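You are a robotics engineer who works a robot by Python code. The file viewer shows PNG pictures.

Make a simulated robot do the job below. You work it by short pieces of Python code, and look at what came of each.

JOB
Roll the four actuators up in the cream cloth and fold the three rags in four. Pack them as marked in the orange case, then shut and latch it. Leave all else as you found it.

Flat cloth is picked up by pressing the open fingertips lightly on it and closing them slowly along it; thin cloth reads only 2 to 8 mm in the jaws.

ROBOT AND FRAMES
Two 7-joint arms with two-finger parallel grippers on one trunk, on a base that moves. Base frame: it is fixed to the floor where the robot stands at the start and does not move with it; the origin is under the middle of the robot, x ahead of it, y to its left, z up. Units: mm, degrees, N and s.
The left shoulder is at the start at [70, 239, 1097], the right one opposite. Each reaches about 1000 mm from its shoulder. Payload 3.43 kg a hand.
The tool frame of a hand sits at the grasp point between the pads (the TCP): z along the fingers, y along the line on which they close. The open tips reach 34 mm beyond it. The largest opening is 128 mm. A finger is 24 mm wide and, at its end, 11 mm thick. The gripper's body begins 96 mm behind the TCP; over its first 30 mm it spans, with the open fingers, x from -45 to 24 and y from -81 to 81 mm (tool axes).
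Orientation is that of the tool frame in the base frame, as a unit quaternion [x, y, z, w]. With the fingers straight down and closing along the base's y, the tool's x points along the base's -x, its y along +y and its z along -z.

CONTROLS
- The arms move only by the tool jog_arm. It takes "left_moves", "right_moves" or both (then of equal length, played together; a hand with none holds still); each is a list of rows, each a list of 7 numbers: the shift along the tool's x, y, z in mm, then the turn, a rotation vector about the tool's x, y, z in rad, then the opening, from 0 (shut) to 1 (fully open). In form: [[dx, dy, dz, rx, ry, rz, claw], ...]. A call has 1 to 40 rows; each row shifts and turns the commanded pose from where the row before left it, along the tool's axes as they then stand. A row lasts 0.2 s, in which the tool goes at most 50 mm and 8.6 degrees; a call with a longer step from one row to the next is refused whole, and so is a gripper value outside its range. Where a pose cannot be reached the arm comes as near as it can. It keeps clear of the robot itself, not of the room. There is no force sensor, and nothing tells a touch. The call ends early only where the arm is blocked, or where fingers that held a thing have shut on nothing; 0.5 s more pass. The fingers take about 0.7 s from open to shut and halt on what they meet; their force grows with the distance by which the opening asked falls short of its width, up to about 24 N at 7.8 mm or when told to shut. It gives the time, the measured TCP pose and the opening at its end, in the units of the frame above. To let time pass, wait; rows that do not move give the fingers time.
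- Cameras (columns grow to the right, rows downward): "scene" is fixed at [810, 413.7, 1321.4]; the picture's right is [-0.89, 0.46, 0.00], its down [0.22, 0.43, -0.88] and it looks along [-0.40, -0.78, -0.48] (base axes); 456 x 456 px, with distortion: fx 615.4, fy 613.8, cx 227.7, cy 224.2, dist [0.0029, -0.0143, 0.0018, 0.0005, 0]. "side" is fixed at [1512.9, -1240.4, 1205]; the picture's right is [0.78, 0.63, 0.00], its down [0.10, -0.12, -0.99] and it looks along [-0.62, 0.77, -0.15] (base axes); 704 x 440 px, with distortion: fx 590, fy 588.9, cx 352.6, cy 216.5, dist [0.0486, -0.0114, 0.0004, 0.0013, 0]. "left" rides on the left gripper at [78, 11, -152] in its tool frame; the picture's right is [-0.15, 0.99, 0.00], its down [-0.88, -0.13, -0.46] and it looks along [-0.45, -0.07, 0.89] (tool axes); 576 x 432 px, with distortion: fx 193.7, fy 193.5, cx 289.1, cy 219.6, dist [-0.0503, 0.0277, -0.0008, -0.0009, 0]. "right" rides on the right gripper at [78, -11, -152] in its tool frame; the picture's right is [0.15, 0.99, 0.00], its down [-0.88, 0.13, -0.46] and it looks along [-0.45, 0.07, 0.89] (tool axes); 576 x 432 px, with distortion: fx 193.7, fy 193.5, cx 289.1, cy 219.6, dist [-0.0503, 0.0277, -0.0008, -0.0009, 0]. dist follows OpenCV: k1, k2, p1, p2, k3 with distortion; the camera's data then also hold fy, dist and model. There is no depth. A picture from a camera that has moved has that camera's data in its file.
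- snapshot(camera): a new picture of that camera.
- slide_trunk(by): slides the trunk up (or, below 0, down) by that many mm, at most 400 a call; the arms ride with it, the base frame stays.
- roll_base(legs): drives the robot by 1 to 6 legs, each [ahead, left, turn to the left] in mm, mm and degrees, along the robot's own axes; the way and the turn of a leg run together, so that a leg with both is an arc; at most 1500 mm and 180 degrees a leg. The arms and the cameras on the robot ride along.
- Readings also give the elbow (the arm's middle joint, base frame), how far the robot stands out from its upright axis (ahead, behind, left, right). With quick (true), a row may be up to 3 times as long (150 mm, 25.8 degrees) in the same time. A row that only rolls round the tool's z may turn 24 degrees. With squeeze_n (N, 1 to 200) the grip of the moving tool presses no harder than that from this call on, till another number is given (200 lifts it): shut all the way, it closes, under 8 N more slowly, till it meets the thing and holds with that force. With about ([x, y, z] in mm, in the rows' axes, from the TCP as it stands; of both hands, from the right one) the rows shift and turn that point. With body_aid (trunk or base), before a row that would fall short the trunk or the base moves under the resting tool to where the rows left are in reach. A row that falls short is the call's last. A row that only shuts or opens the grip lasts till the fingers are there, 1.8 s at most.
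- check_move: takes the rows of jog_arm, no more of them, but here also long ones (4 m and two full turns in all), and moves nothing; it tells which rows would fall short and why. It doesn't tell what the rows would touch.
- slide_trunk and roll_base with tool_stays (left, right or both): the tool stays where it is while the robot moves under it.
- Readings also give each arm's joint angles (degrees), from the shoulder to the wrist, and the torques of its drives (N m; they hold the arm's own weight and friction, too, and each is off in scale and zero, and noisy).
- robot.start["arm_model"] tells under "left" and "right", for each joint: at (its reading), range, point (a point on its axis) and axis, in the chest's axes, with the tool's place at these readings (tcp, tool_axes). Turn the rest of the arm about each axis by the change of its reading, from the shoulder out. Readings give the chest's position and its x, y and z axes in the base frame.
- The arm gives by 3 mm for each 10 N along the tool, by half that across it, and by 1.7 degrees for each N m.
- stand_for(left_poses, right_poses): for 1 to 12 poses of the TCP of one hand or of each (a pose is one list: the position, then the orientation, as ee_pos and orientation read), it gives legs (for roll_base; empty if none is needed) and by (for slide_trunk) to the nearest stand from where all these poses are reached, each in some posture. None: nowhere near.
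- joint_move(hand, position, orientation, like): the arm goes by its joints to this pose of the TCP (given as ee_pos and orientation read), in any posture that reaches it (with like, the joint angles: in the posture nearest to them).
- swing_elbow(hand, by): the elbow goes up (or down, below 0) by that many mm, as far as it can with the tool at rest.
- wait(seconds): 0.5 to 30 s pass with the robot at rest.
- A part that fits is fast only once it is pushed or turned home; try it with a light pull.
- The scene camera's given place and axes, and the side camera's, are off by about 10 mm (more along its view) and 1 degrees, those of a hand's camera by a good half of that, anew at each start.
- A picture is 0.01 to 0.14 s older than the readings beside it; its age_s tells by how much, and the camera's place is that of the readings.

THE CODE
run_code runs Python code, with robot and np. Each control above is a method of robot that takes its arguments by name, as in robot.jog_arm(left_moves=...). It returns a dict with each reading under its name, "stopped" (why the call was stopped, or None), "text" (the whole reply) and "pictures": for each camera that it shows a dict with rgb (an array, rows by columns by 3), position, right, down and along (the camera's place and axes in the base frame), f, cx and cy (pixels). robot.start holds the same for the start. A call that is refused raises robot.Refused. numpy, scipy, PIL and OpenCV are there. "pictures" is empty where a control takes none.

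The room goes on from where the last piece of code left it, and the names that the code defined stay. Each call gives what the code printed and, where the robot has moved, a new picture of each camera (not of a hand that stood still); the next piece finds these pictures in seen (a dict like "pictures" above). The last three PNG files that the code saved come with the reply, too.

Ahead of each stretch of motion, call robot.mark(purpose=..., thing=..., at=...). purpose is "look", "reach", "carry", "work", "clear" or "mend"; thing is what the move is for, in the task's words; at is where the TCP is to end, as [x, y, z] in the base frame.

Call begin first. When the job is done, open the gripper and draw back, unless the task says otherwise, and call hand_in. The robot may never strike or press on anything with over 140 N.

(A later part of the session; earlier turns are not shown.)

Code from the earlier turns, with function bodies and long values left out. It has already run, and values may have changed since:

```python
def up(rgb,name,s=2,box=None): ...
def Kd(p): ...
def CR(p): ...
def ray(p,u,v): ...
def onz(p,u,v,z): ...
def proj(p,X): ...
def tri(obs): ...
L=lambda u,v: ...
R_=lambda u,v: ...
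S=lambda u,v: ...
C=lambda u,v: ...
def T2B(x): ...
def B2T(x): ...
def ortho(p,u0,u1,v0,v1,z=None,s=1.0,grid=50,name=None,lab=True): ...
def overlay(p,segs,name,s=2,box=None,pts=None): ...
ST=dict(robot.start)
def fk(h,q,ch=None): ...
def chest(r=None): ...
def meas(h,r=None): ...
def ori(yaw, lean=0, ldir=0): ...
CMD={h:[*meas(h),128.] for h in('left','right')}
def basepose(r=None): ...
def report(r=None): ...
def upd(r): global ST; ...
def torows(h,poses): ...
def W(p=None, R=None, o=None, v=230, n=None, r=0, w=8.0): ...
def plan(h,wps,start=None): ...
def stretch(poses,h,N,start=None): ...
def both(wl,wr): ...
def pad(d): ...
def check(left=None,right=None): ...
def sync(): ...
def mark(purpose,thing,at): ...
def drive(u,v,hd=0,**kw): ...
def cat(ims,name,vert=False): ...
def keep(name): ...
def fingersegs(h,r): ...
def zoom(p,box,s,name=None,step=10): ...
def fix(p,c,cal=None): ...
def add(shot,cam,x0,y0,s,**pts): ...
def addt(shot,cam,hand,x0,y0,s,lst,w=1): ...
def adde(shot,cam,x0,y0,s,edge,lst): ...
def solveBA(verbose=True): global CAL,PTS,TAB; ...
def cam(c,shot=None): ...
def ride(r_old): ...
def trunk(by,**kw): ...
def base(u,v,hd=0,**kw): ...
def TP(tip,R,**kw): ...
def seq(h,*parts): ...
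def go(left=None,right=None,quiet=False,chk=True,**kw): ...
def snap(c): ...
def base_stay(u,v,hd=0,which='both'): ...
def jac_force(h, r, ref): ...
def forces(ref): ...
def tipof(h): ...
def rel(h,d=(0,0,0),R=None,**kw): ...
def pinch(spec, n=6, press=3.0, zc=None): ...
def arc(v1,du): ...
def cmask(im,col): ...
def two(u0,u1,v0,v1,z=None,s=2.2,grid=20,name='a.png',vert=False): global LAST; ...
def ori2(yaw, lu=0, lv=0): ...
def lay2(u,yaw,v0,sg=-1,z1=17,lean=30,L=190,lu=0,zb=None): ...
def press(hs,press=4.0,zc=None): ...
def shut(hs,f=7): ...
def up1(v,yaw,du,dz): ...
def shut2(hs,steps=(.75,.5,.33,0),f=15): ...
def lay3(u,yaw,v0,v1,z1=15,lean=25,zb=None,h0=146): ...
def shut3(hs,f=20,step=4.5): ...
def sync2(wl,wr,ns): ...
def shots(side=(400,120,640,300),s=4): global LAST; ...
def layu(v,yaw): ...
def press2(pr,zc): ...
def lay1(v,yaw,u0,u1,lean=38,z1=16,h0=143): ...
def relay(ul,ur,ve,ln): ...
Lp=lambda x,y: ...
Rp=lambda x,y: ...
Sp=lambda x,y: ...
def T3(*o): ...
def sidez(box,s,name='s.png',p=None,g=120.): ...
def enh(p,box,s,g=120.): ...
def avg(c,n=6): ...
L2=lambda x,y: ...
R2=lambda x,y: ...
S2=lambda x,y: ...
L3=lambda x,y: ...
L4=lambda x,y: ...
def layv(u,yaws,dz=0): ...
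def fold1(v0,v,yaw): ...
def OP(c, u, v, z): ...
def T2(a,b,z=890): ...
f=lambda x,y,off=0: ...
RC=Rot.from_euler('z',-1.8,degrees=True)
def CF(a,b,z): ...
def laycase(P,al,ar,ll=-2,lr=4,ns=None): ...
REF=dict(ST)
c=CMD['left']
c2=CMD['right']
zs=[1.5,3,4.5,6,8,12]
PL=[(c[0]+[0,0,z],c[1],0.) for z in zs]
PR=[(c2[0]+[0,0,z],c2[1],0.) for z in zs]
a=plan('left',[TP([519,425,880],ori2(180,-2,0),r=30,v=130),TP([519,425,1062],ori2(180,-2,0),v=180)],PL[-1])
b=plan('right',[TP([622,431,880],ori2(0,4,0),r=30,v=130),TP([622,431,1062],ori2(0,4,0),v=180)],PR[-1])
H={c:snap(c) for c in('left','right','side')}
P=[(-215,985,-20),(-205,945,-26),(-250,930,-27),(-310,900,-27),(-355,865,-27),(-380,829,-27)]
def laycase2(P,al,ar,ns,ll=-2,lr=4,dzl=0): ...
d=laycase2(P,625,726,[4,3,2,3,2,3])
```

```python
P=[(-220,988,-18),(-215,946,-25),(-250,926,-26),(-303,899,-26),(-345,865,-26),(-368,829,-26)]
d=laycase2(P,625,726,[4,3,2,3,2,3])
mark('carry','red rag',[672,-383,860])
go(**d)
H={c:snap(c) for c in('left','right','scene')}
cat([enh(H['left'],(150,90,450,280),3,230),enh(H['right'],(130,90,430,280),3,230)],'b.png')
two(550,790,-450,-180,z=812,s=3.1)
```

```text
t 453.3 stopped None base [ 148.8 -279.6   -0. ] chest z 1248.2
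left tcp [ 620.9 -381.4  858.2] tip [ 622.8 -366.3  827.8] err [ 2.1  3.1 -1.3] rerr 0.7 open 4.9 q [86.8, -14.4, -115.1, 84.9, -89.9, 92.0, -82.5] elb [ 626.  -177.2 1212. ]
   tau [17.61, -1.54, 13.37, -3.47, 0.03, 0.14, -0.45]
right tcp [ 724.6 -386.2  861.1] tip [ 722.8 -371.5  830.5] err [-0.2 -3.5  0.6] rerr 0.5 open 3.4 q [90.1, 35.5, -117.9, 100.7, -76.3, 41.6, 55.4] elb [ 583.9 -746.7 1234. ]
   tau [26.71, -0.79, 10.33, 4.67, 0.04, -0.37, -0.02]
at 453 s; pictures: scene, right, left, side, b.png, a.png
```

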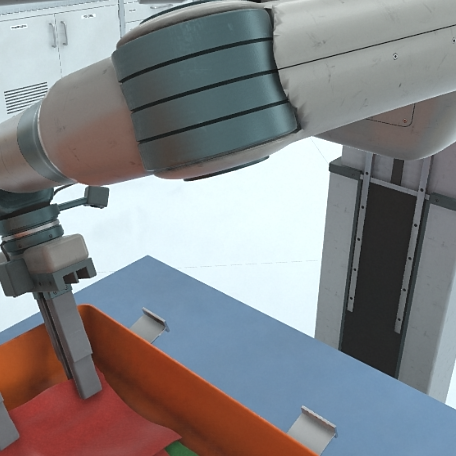

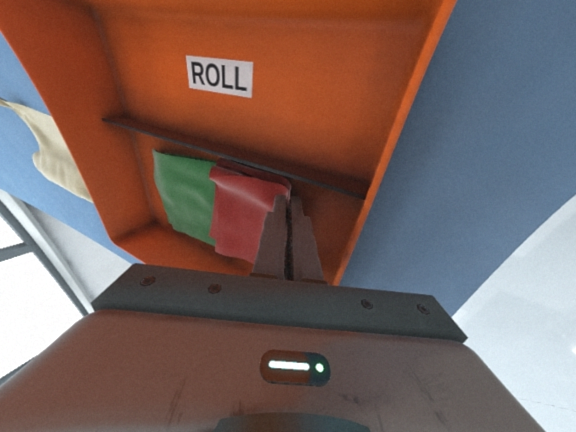

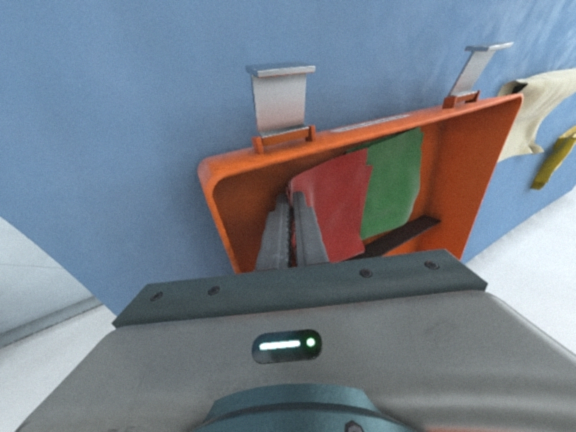

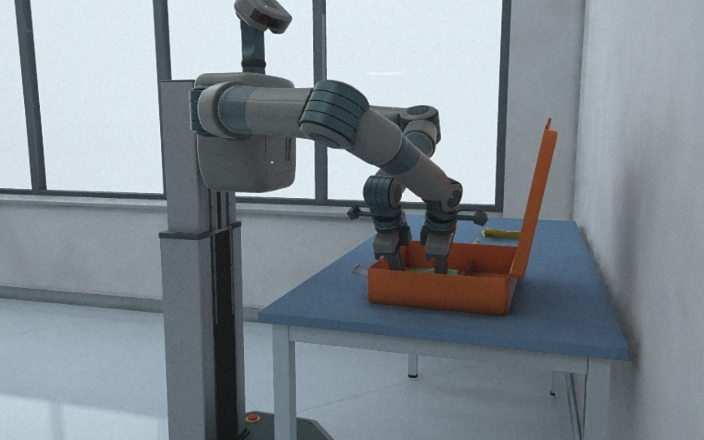

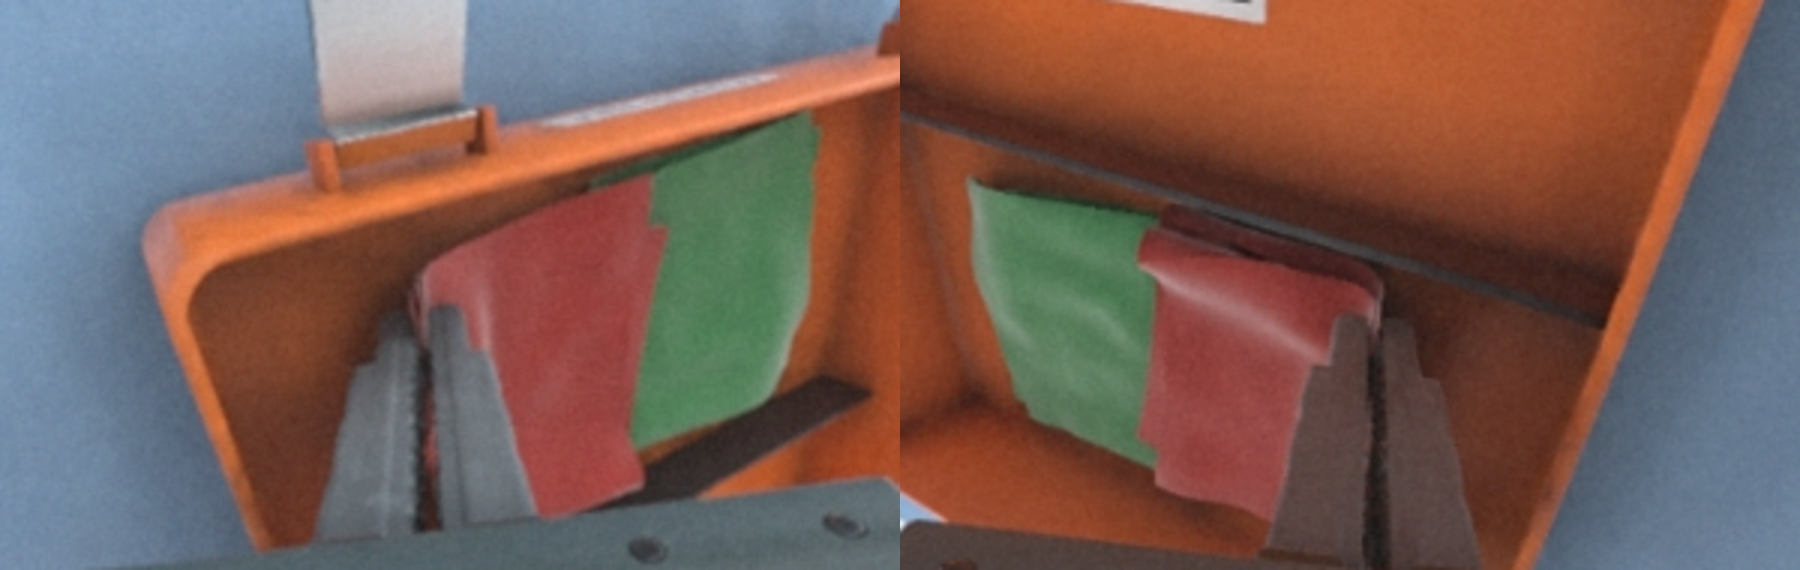

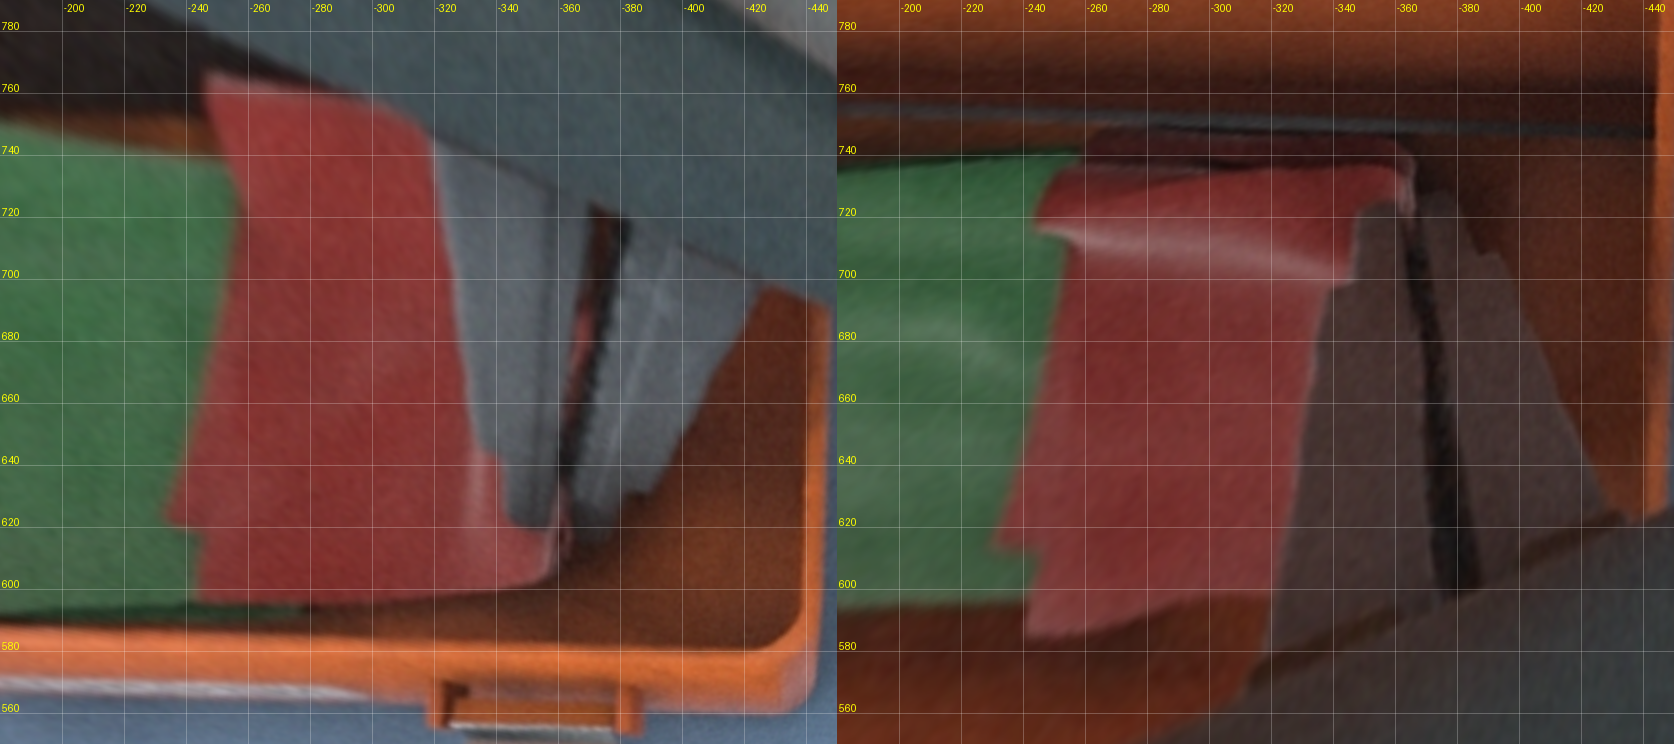

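```python
mark('clear','red rag',[675,-330,1034])
go(left=[(CMD['left'][0],CMD['left'][1],18.)],right=[(CMD['right'][0],CMD['right'][1],18.)],squeeze_n=200,chk=False,quiet=True)
wl=[TP(CF(625,-380,868)-[1,3,0],RC*ori2(180,-2,-24),r=20,o=18),TP(CF(622,-365,935),RC*ori2(180,-2,-12),r=30,o=30),TP([618,-300,1000],ori2(180,-2,0),o=54)]
wr=[TP(CF(726,-377,869),RC*ori2(0,4,-24),r=20,o=18),TP(CF(727,-362,935),RC*ori2(0,4,-12),r=30,o=30),TP([728,-300,1000],ori2(0,3,0),o=54)]
go(**sync2(wl,wr,[2,3,4]))
two(550,790,-450,-100,z=815,s=2.4)
```

```text
t 456.4 stopped None base [ 148.8 -279.6   -0. ] chest z 1249.3
left tcp [ 617.9 -297.9 1033.9] tip [ 619.3 -297.8  999.9] err [ 1.   2.1 -0.1] rerr 0.7 open 54.0 q [99.6, 14.8, -96.9, 117.3, -86.4, 82.5, -78.5] elb [ 637.7   35.7 1316. ]
   tau [17.04, -1.2, 14.88, -4.24, 0.07, -0.21, -0.37]
right tcp [ 730.3 -301.7 1034.2] tip [ 728.4 -301.9 1000.3] err [ 0.5 -1.7  0.2] rerr 0.5 open 54.3 q [111.2, 13.6, -116.6, 95.9, -67.1, 69.2, 72.5] elb [ 618.4 -593.2 1389. ]
   tau [27.46, -0.11, 9.92, 1.32, -0.19, -0.1, -0.01]
at 456 s; pictures: scene, right, left, side, a.png
```

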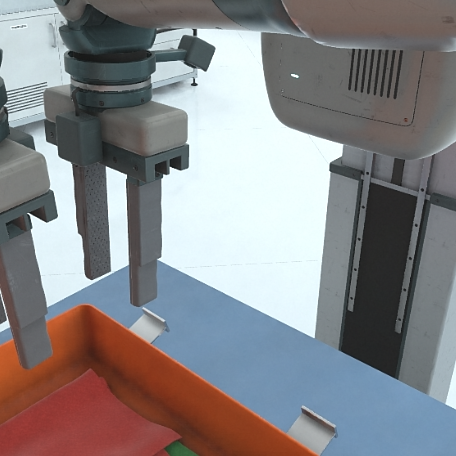

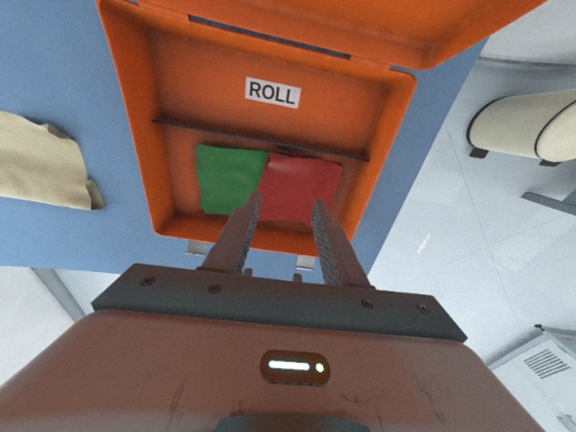

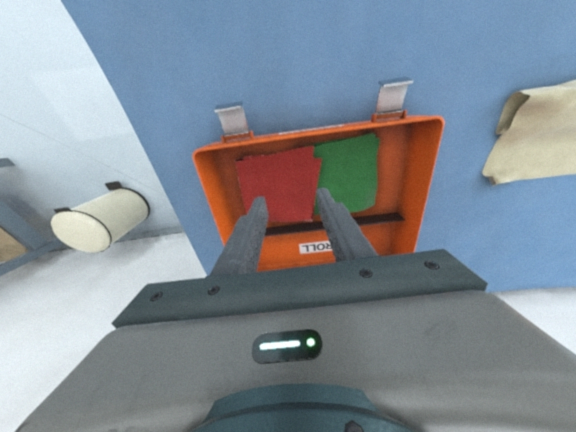

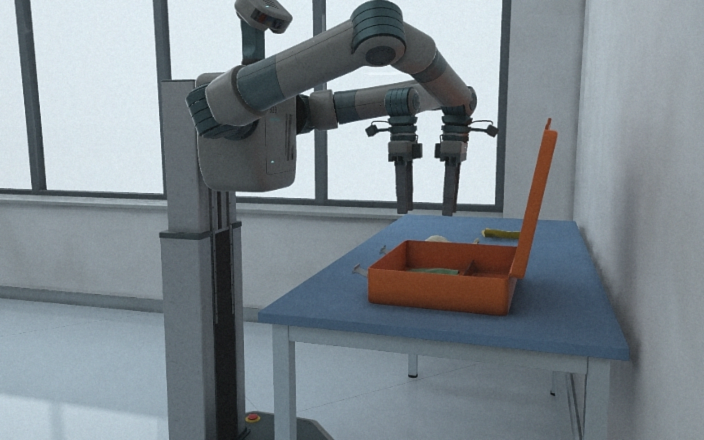

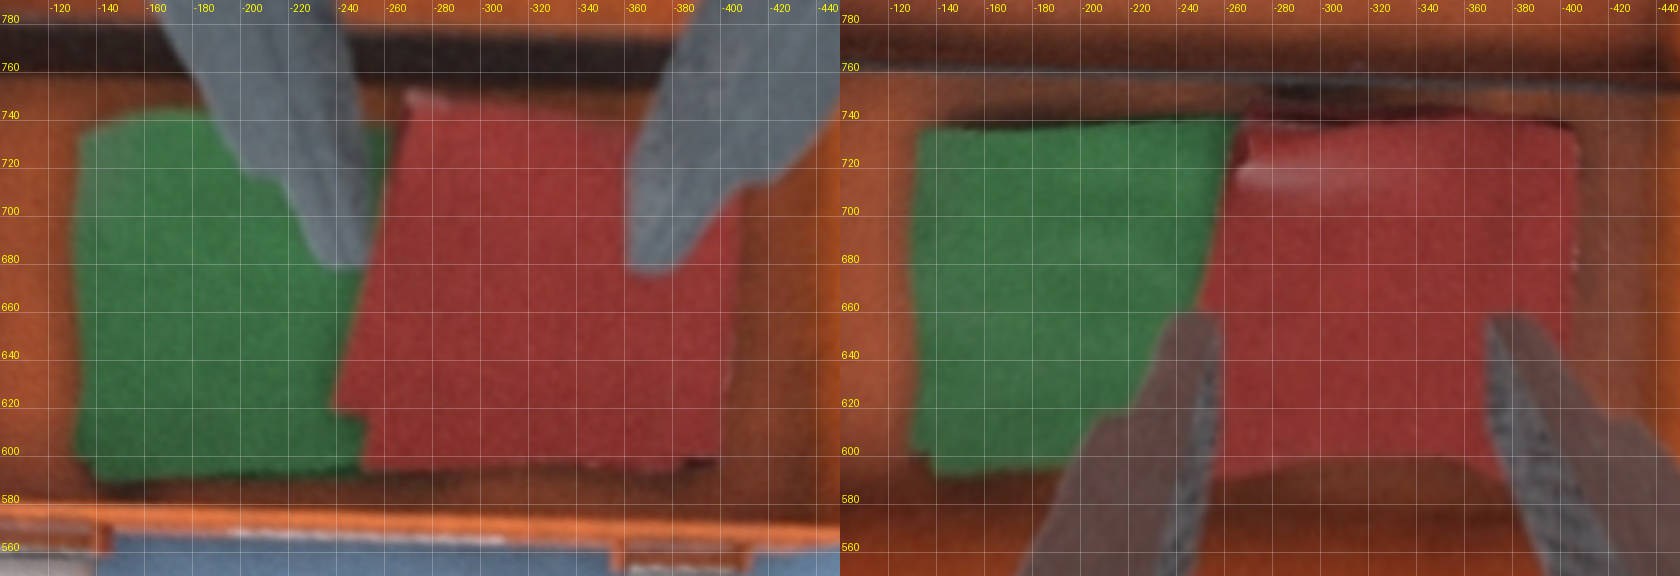

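```python
mark('reach','yellow rag',[790,495,1034])
base(250,520,0)
report()
Y1={c:avg(c,4) for c in('left','right')}
two(710,930,440,670,z=806,s=3.6)
cat([enh(Y1['left'],(240,150,400,280),5,200),enh(Y1['right'],(170,90,330,220),5,200)],'b.png')
enh(avg('side'),(470,215,530,250),14,120).save('s.png')
```

```text
t 460.5 stopped None base [265.4 500.3  -1.7] chest z 1249.3
left tcp [ 732.5  472.9 1034.1] tip [ 733.9  473.  1000.1] err [ 1.1  2.1 -0.1] rerr 0.7 open 54.0 q [99.6, 14.7, -96.9, 117.2, -86.2, 82.7, -78.6] elb [ 760.7  802.3 1317. ]
   tau [17.22, -1.99, 15.04, -4.27, 0.02, -0.35, -0.41]
right tcp [ 844.5  465.6 1034.1] tip [ 842.5  465.4 1000.2] err [ 0.5 -1.7  0.3] rerr 0.5 open 54.3 q [111.3, 13.6, -116.6, 96.0, -67.1, 69.1, 72.5] elb [ 724.5  173.9 1389. ]
   tau [28.15, 0.93, 9.45, 1.29, -0.12, 0.02, -0.05]
at 460 s; pictures: scene, right, left, side, a.png, b.png, s.png
```

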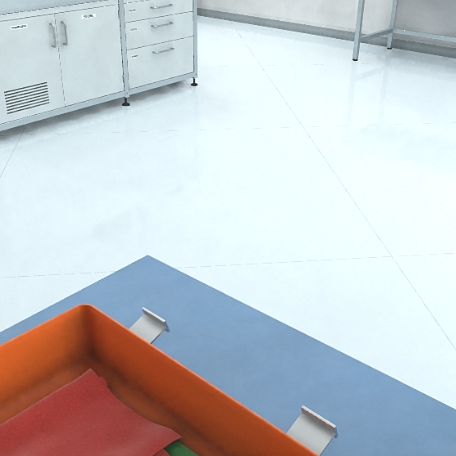

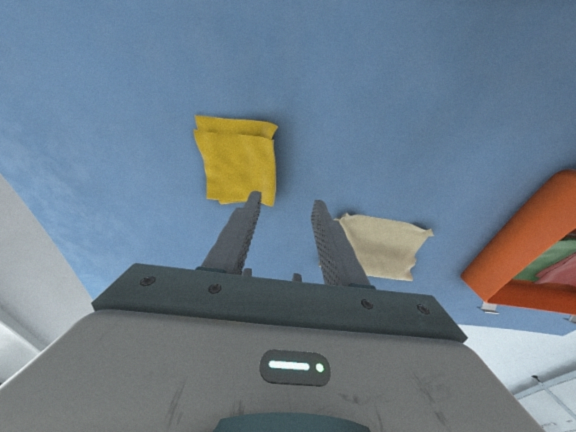

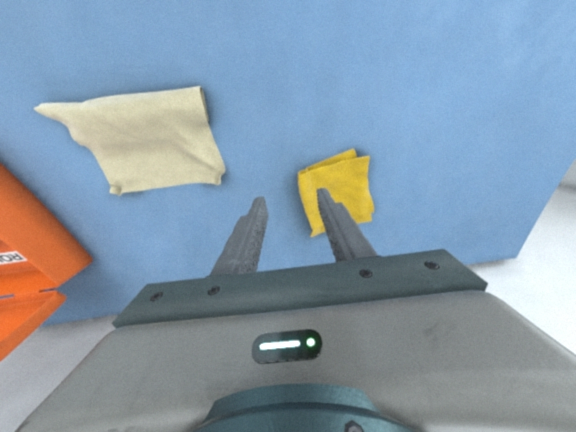

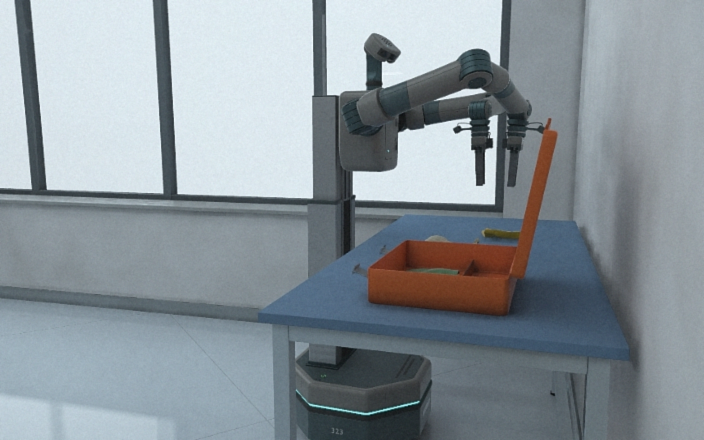

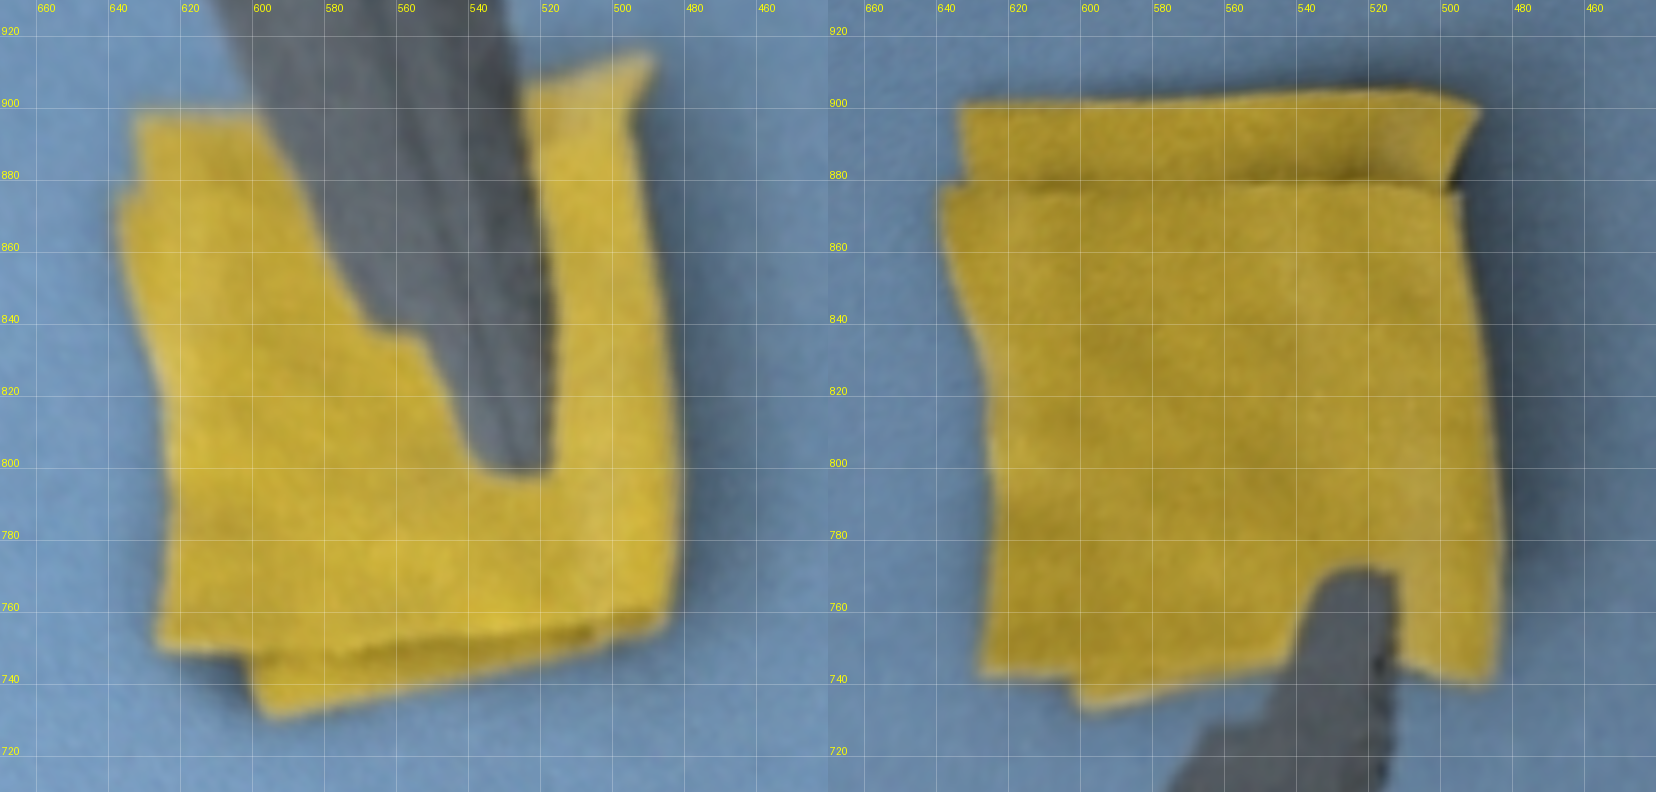

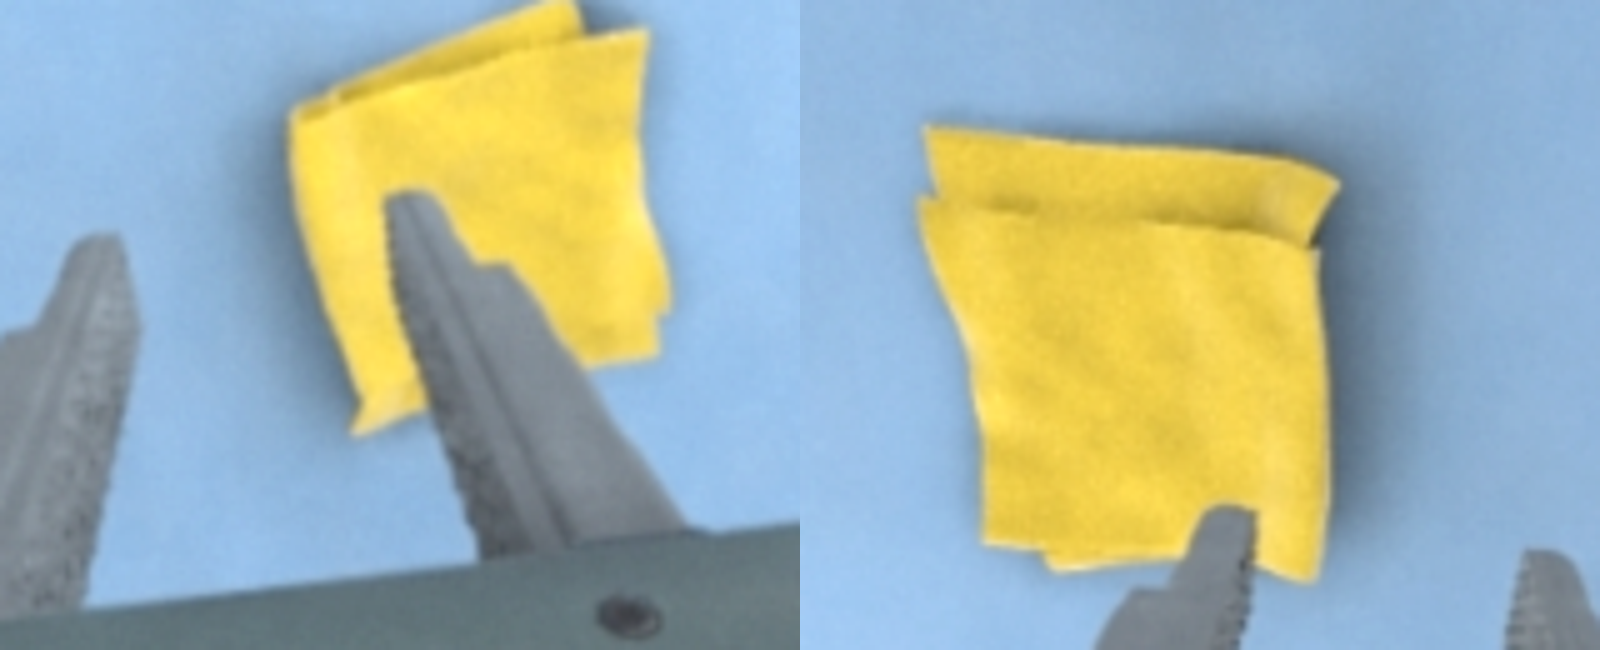

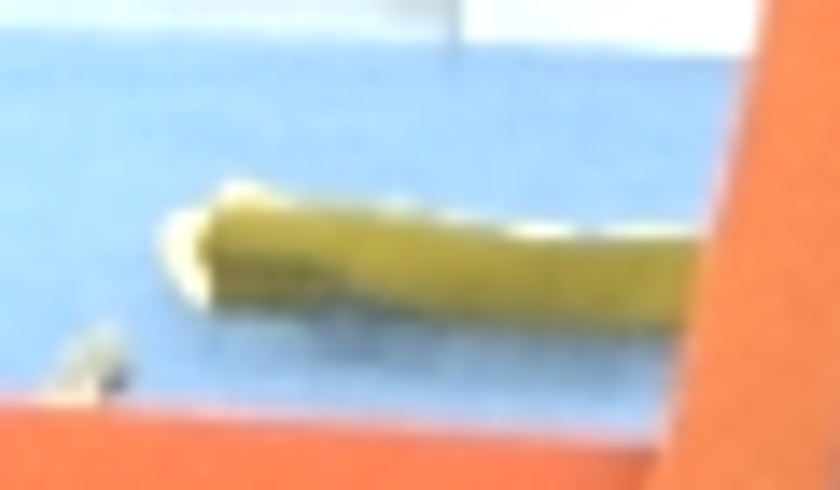

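```python
mark('reach','yellow rag',[815,507,837])
RL=ori2(185,-3,-2.5); RR=ori2(5,6,-2.5)
wl=[TP([766,499,855],RL,r=20,o=53),TP([766,499,810],RL,v=100)]
wr=[TP([864,514,855],RR,r=20,o=53),TP([864,514,810],RR,v=100)]
go(**both(wl,wr))
REF=dict(ST)
H={c:snap(c) for c in('left','right')}
cat([enh(H['left'],(210,110,460,280),3.5,200),enh(H['right'],(120,110,370,280),3.5,200)],'b.png')
```

```text
t 463.2 stopped None base [265.5 498.4  -1.7] chest z 1249.0
left tcp [767.7 498.4 844.6] tip [769.9 500.  810.7] err [3.4 0.8 0.7] rerr 1.0 open 54.0 q [84.2, 15.0, -110.0, 108.6, -106.4, 75.0, -76.2] elb [ 761.9  805.  1195. ]
   tau [18.3, -2.17, 14.52, -3.17, 0.02, -0.31, -0.44]
right tcp [866.8 508.2 843.8] tip [863.1 509.6 810. ] err [-0.8 -4.3  0. ] rerr 0.6 open 54.3 q [91.3, 5.5, -120.3, 79.6, -75.2, 60.7, 61.8] elb [ 755.4  232.6 1243. ]
   tau [30.08, -0.68, 9.23, 2.69, -0.04, -0.03, -0.05]
at 463 s; pictures: scene, right, left, side, b.png
```

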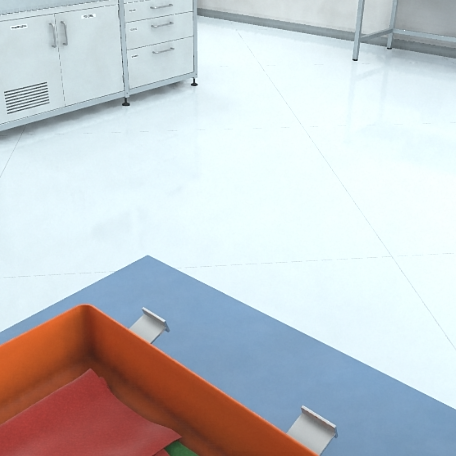

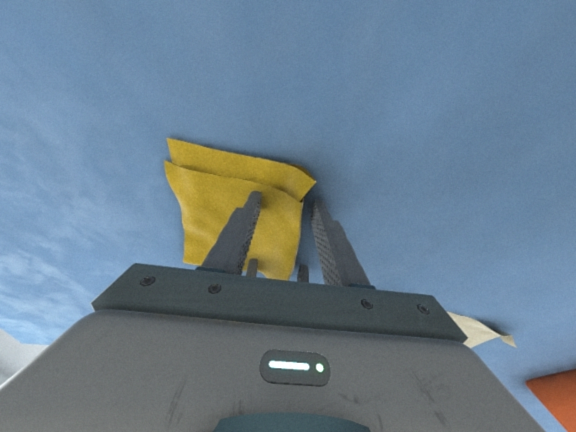

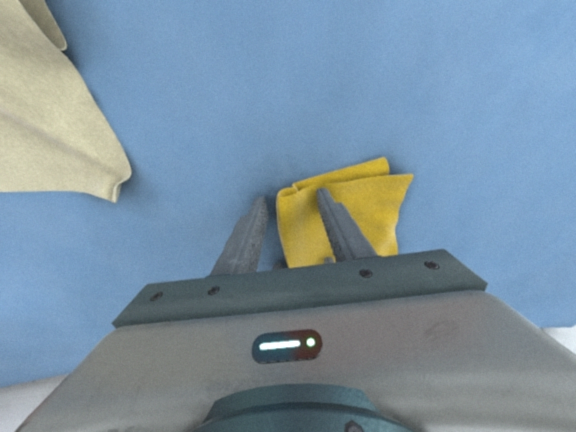

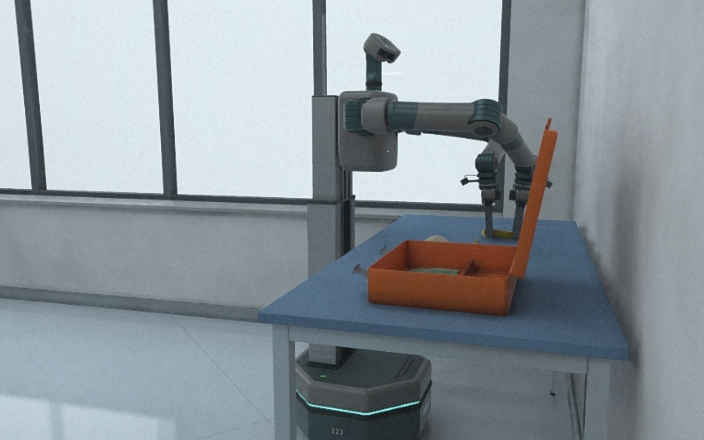

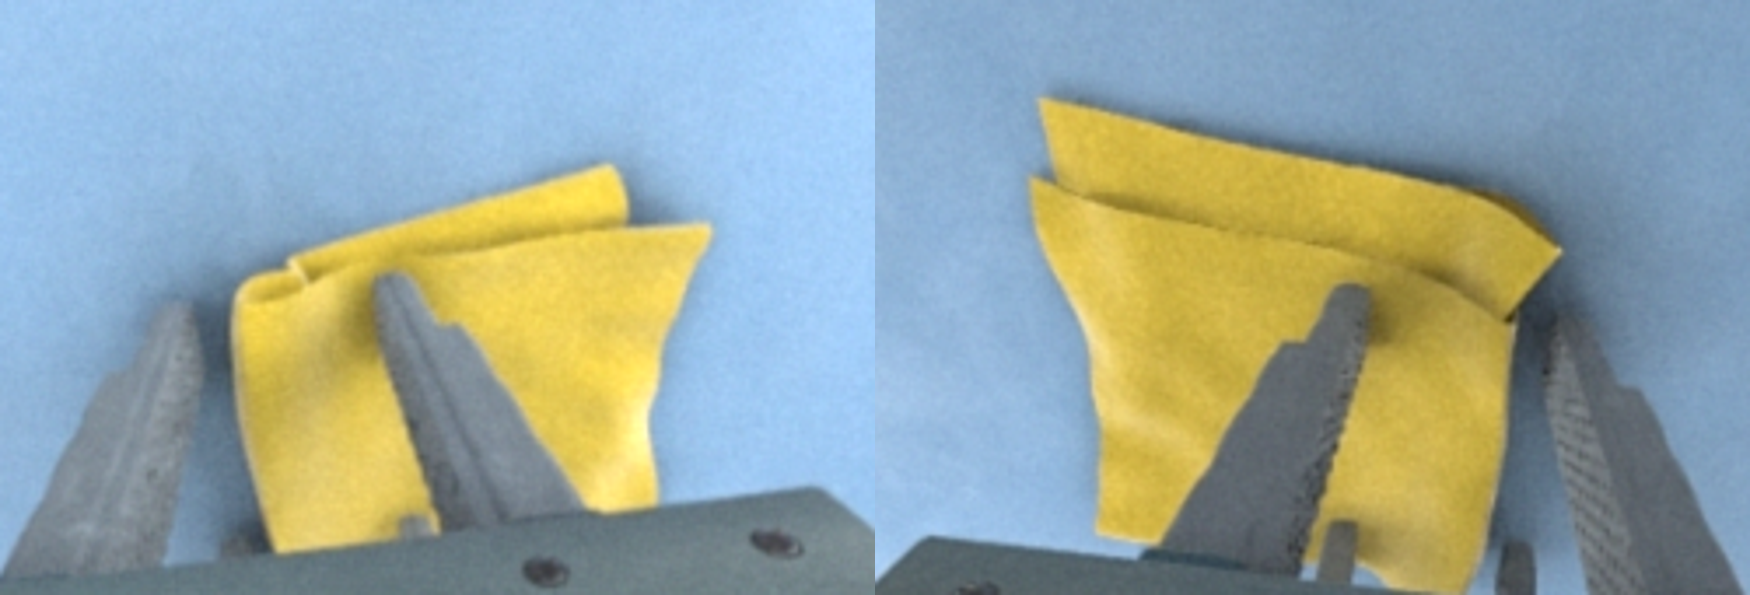

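```python
press2({'left':5.,'right':5.},{'left':803.,'right':803.3}); forces(REF)
shut3(['left','right'],f=24); forces(REF)
H={c:snap(c) for c in('left','right')}
cat([enh(H['left'],(210,110,460,280),3.5,200),enh(H['right'],(120,110,370,280),3.5,200)],'b.png')
```

```text
F {'left': [1.0, 0.7, 8.1], 'right': [-0.2, -1.2, 10.8]}
t 467.2 stopped None base [265.5 498.4  -1.7] chest z 1250.7
left tcp [768.4 497.4 836.8] tip [770.7 499.1 802.9] err [ 4.1 -0.1  5.6] rerr 1.1 open 4.9 q [83.2, 14.6, -110.5, 107.4, -107.3, 74.6, -76.5] elb [ 762.   802.8 1190. ]
   tau [14.24, -2.2, 9.08, -2.55, 0.29, -0.47, -0.42]
right tcp [867.  510.3 837.9] tip [863.6 512.1 804.1] err [-0.6 -2.2  5.8] rerr 0.7 open 12.9 q [90.8, 5.3, -121.1, 79.0, -75.2, 59.0, 61.4] elb [ 755.8  233.5 1240. ]
   tau [23.32, -0.12, 4.51, 2.59, -0.57, 0.62, 0.0]
F {'left': [0.8, -0.4, 11.5], 'right': [0.0, 2.3, 12.3]}
at 467 s; pictures: scene, right, left, side, b.png
```

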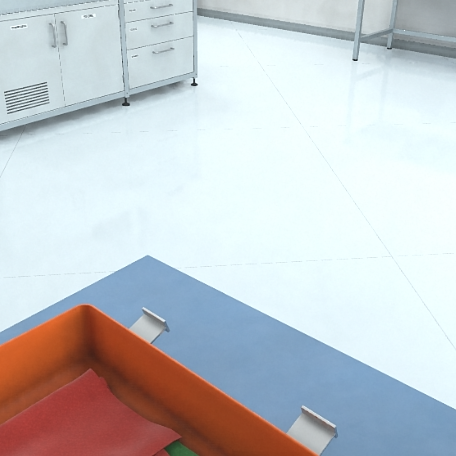

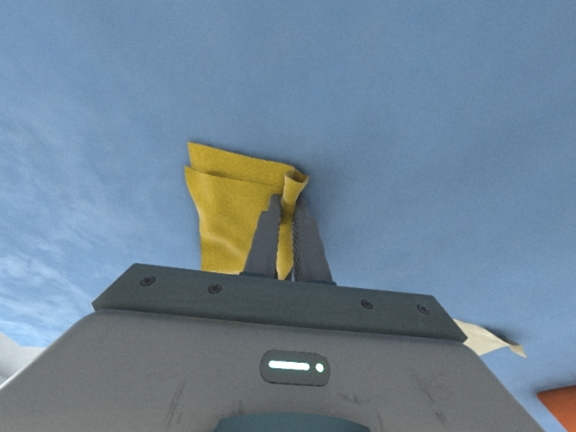

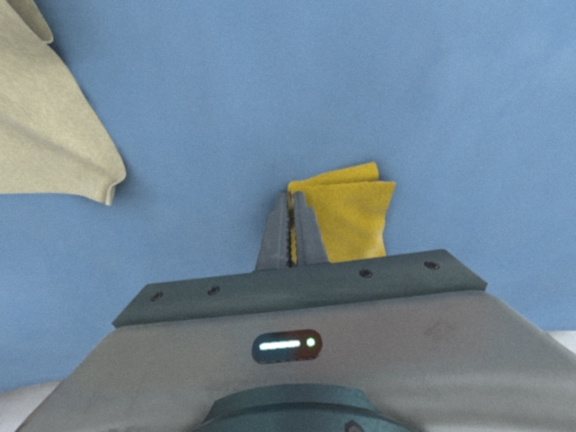

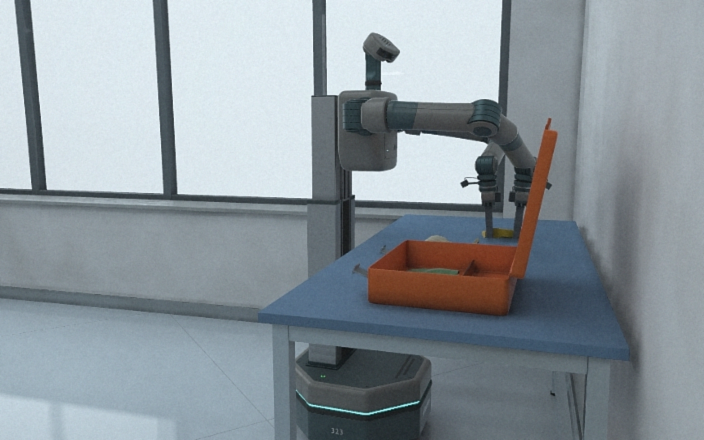

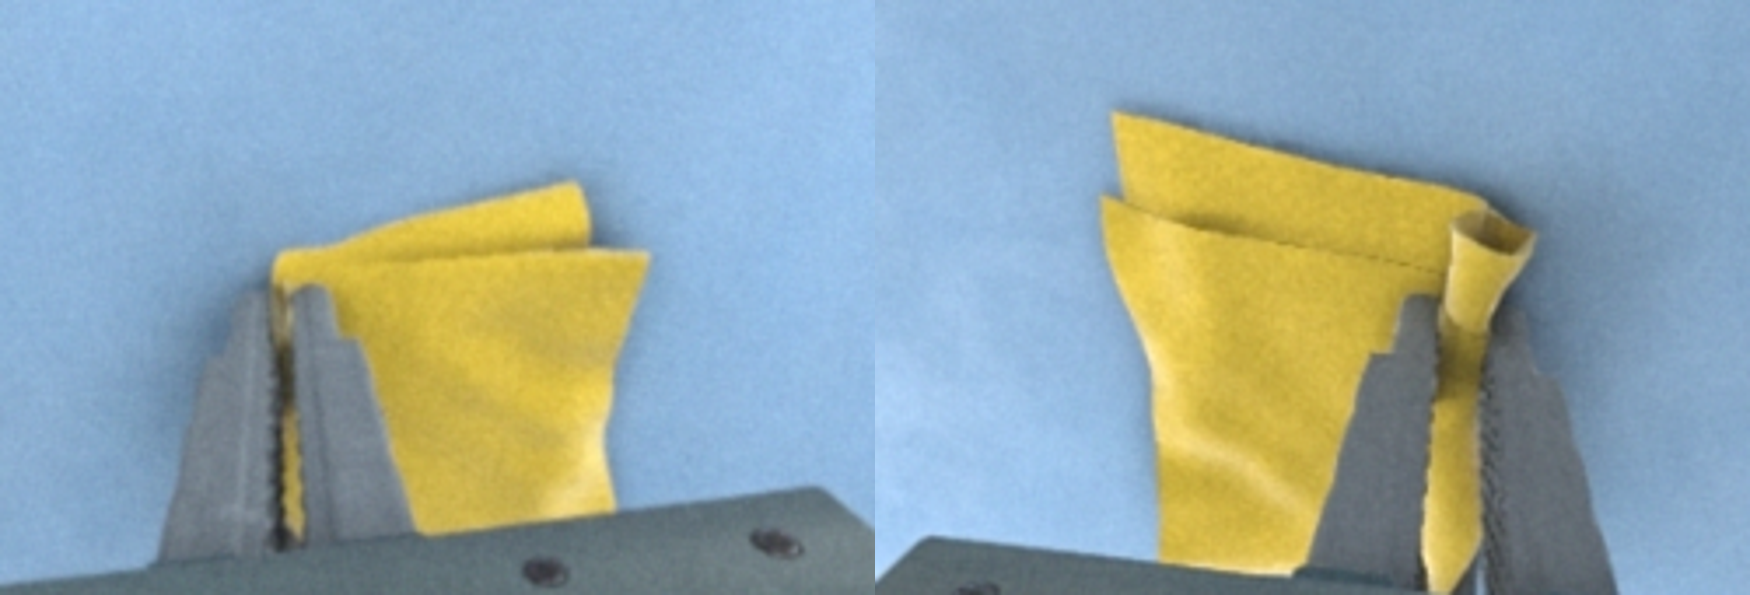

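```python
mark('carry','yellow rag',[785,530,1095])
c=CMD['left']; c2=CMD['right']
zs=[1.5,3,4.5,6,8,10,14]
PL=[(c[0]+[0,0,z],c[1],0.) for z in zs]; PR=[(c2[0]+[0,0,z],c2[1],0.) for z in zs]
a=plan('left',[TP([762,520,880],ori2(183,-3,0),r=30,v=130),TP([733,540,1062],ori2(177,-4,0),v=180)],PL[-1])
b=plan('right',[TP([859,531,880],ori2(3,6,0),r=30,v=130),TP([831,539,1062],ori2(-3,5,0),v=180)],PR[-1])
go(left=PL+a,right=PR+b,squeeze_n=200)
H={c:snap(c) for c in('left','right','side')}
cat([enh(H['left'],(220,110,360,260),5,200),enh(H['right'],(220,110,360,260),5,200)],'a.png')
enh(H['side'],(455,145,535,225),11,130).save('s.png')
```

```text
t 471.0 stopped None base [265.5 498.4  -1.7] chest z 1248.9
left tcp [ 732.7  540.  1096.4] tip [ 735.3  540.3 1062.5] err [2.1 0.  0.5] rerr 0.7 open 4.6 q [107.0, 24.5, -94.8, 123.6, -80.3, 84.8, -83.6] elb [ 732.   873.8 1364. ]
   tau [16.39, -2.55, 14.88, -4.66, 0.53, -0.3, -0.45]
right tcp [ 834.1  536.2 1097.1] tip [ 830.9  536.2 1063.3] err [ 0.2 -2.8  1.2] rerr 0.4 open 12.5 q [113.8, 6.0, -110.5, 88.1, -59.8, 76.2, 74.4] elb [ 723.6  231.7 1412. ]
   tau [28.07, 1.64, 9.47, -0.77, -0.57, -0.13, -0.05]
at 471 s; pictures: scene, right, left, side, a.png, s.png
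```

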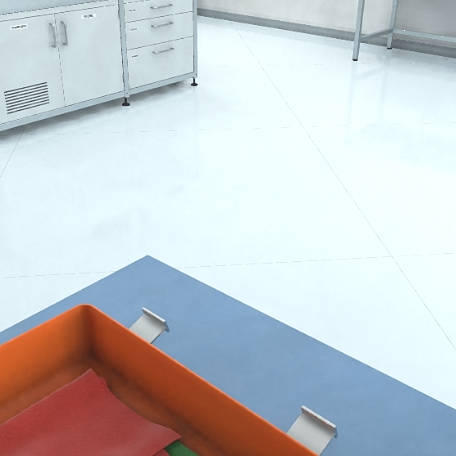

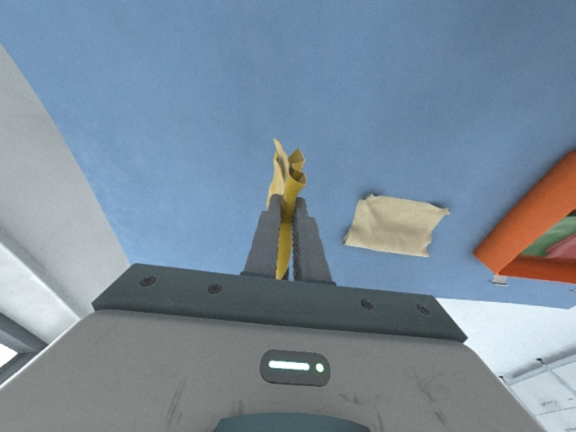

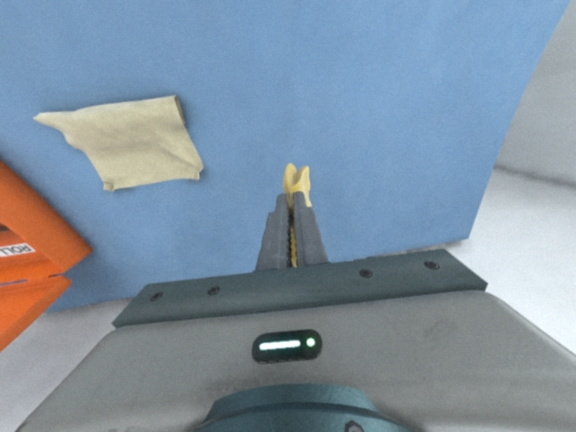

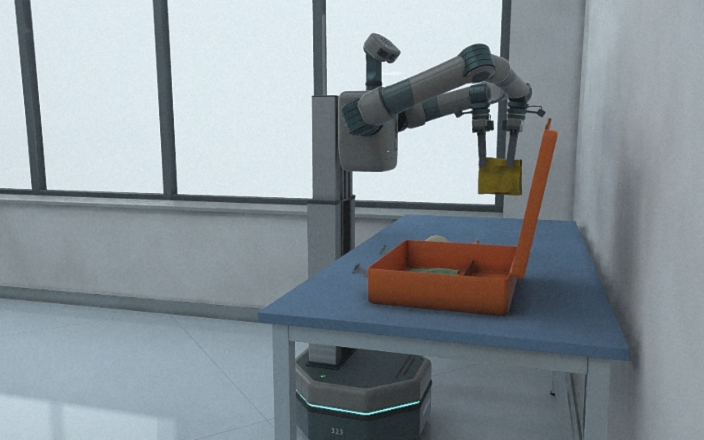

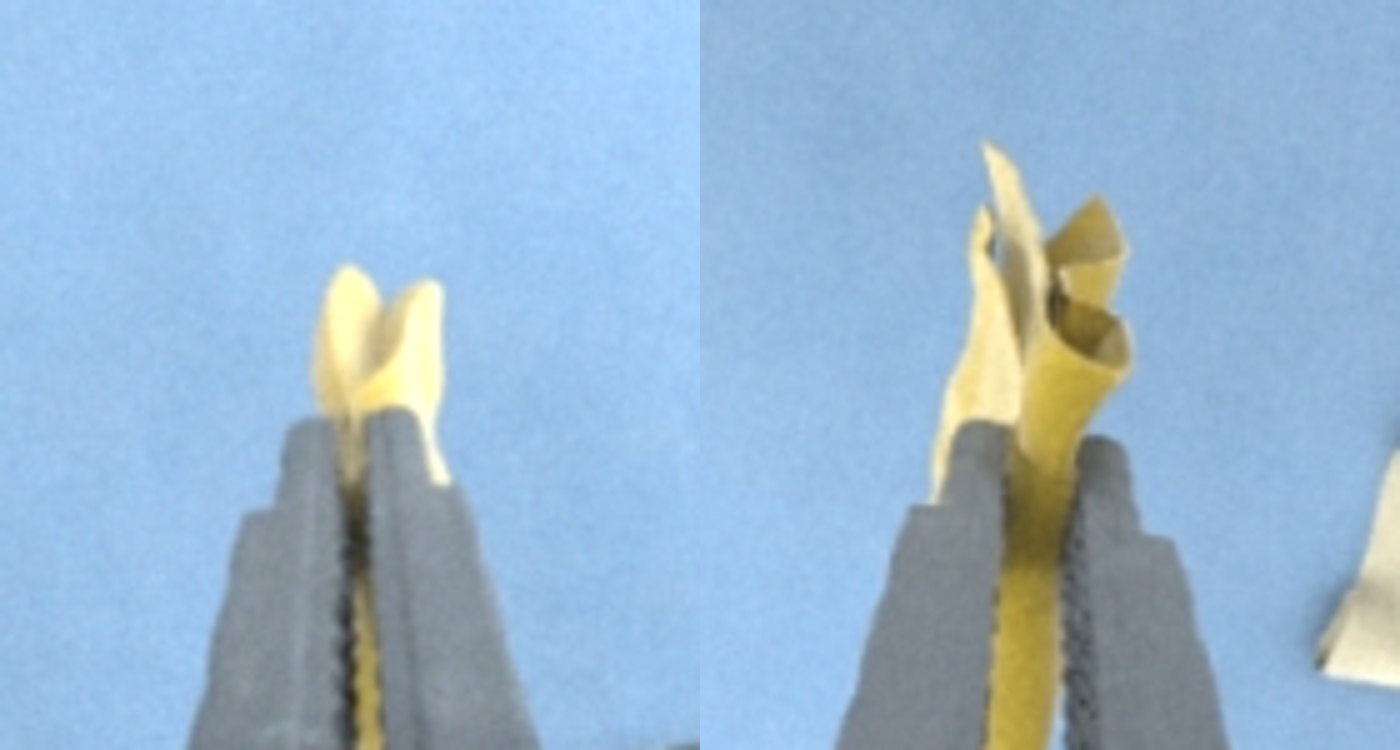

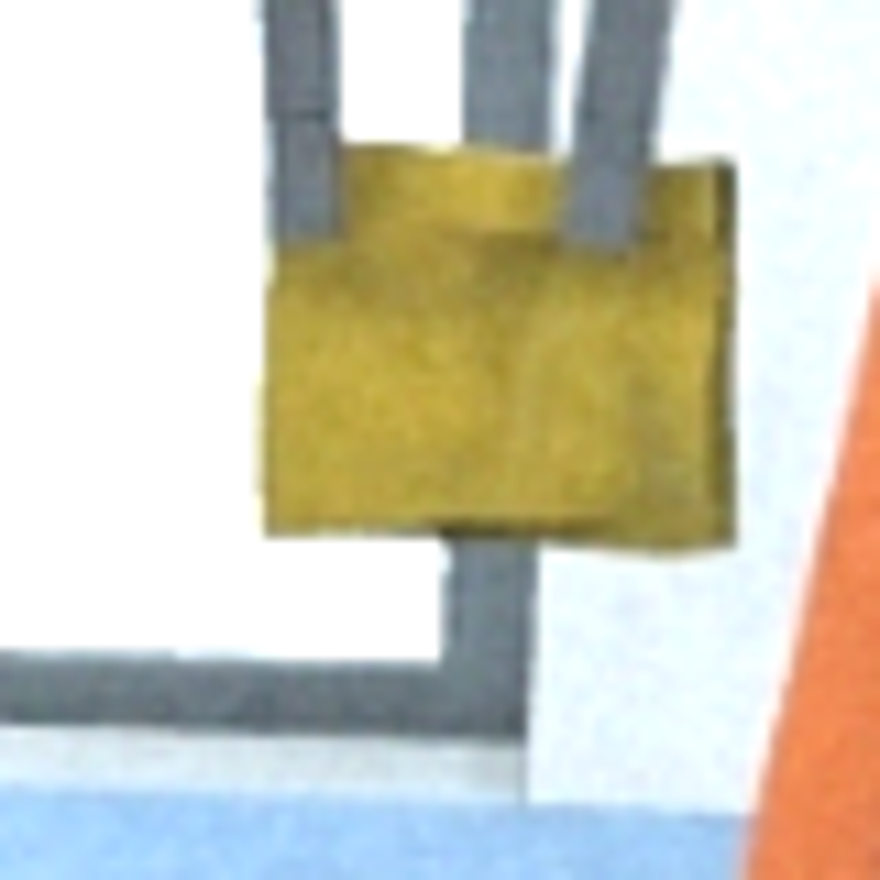

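```python
mark('carry','yellow rag',[661,-215,1095])
base(138,-262,0)
report()
P=[(-185,1005,-20),(-150,955,-35),(-146,926,-38),(-184,912,-38),(-224,890,-38),(-252,863,-38),(-268,839,-38)]
d=laycase2(P,612,708,[4,3,2,2,2,2,2],ll=-3,lr=6)
check(**d)
```

```text
t 475.4 stopped None base [ 133.4 -239.8   -1.2] chest z 1248.9
left tcp [ 599.8 -188.7 1096.3] tip [ 602.4 -188.4 1062.4] err [2.1 0.  0.5] rerr 0.7 open 4.6 q [107.0, 24.5, -94.8, 123.7, -80.3, 84.8, -83.5] elb [ 595.7  143.1 1364. ]
   tau [16.04, -1.94, 15.06, -4.66, 0.37, -0.47, -0.38]
right tcp [ 701.4 -191.7 1096.6] tip [ 698.2 -191.9 1062.8] err [ 0.2 -2.8  1.2] rerr 0.4 open 12.5 q [113.8, 6.0, -110.5, 88.1, -59.8, 76.1, 74.4] elb [ 594.  -498.6 1412. ]
   tau [28.79, 2.02, 9.12, -0.53, -0.67, -0.12, -0.01]
17 rows: every row is in reach
at 476 s; pictures: scene, right, left, side
```

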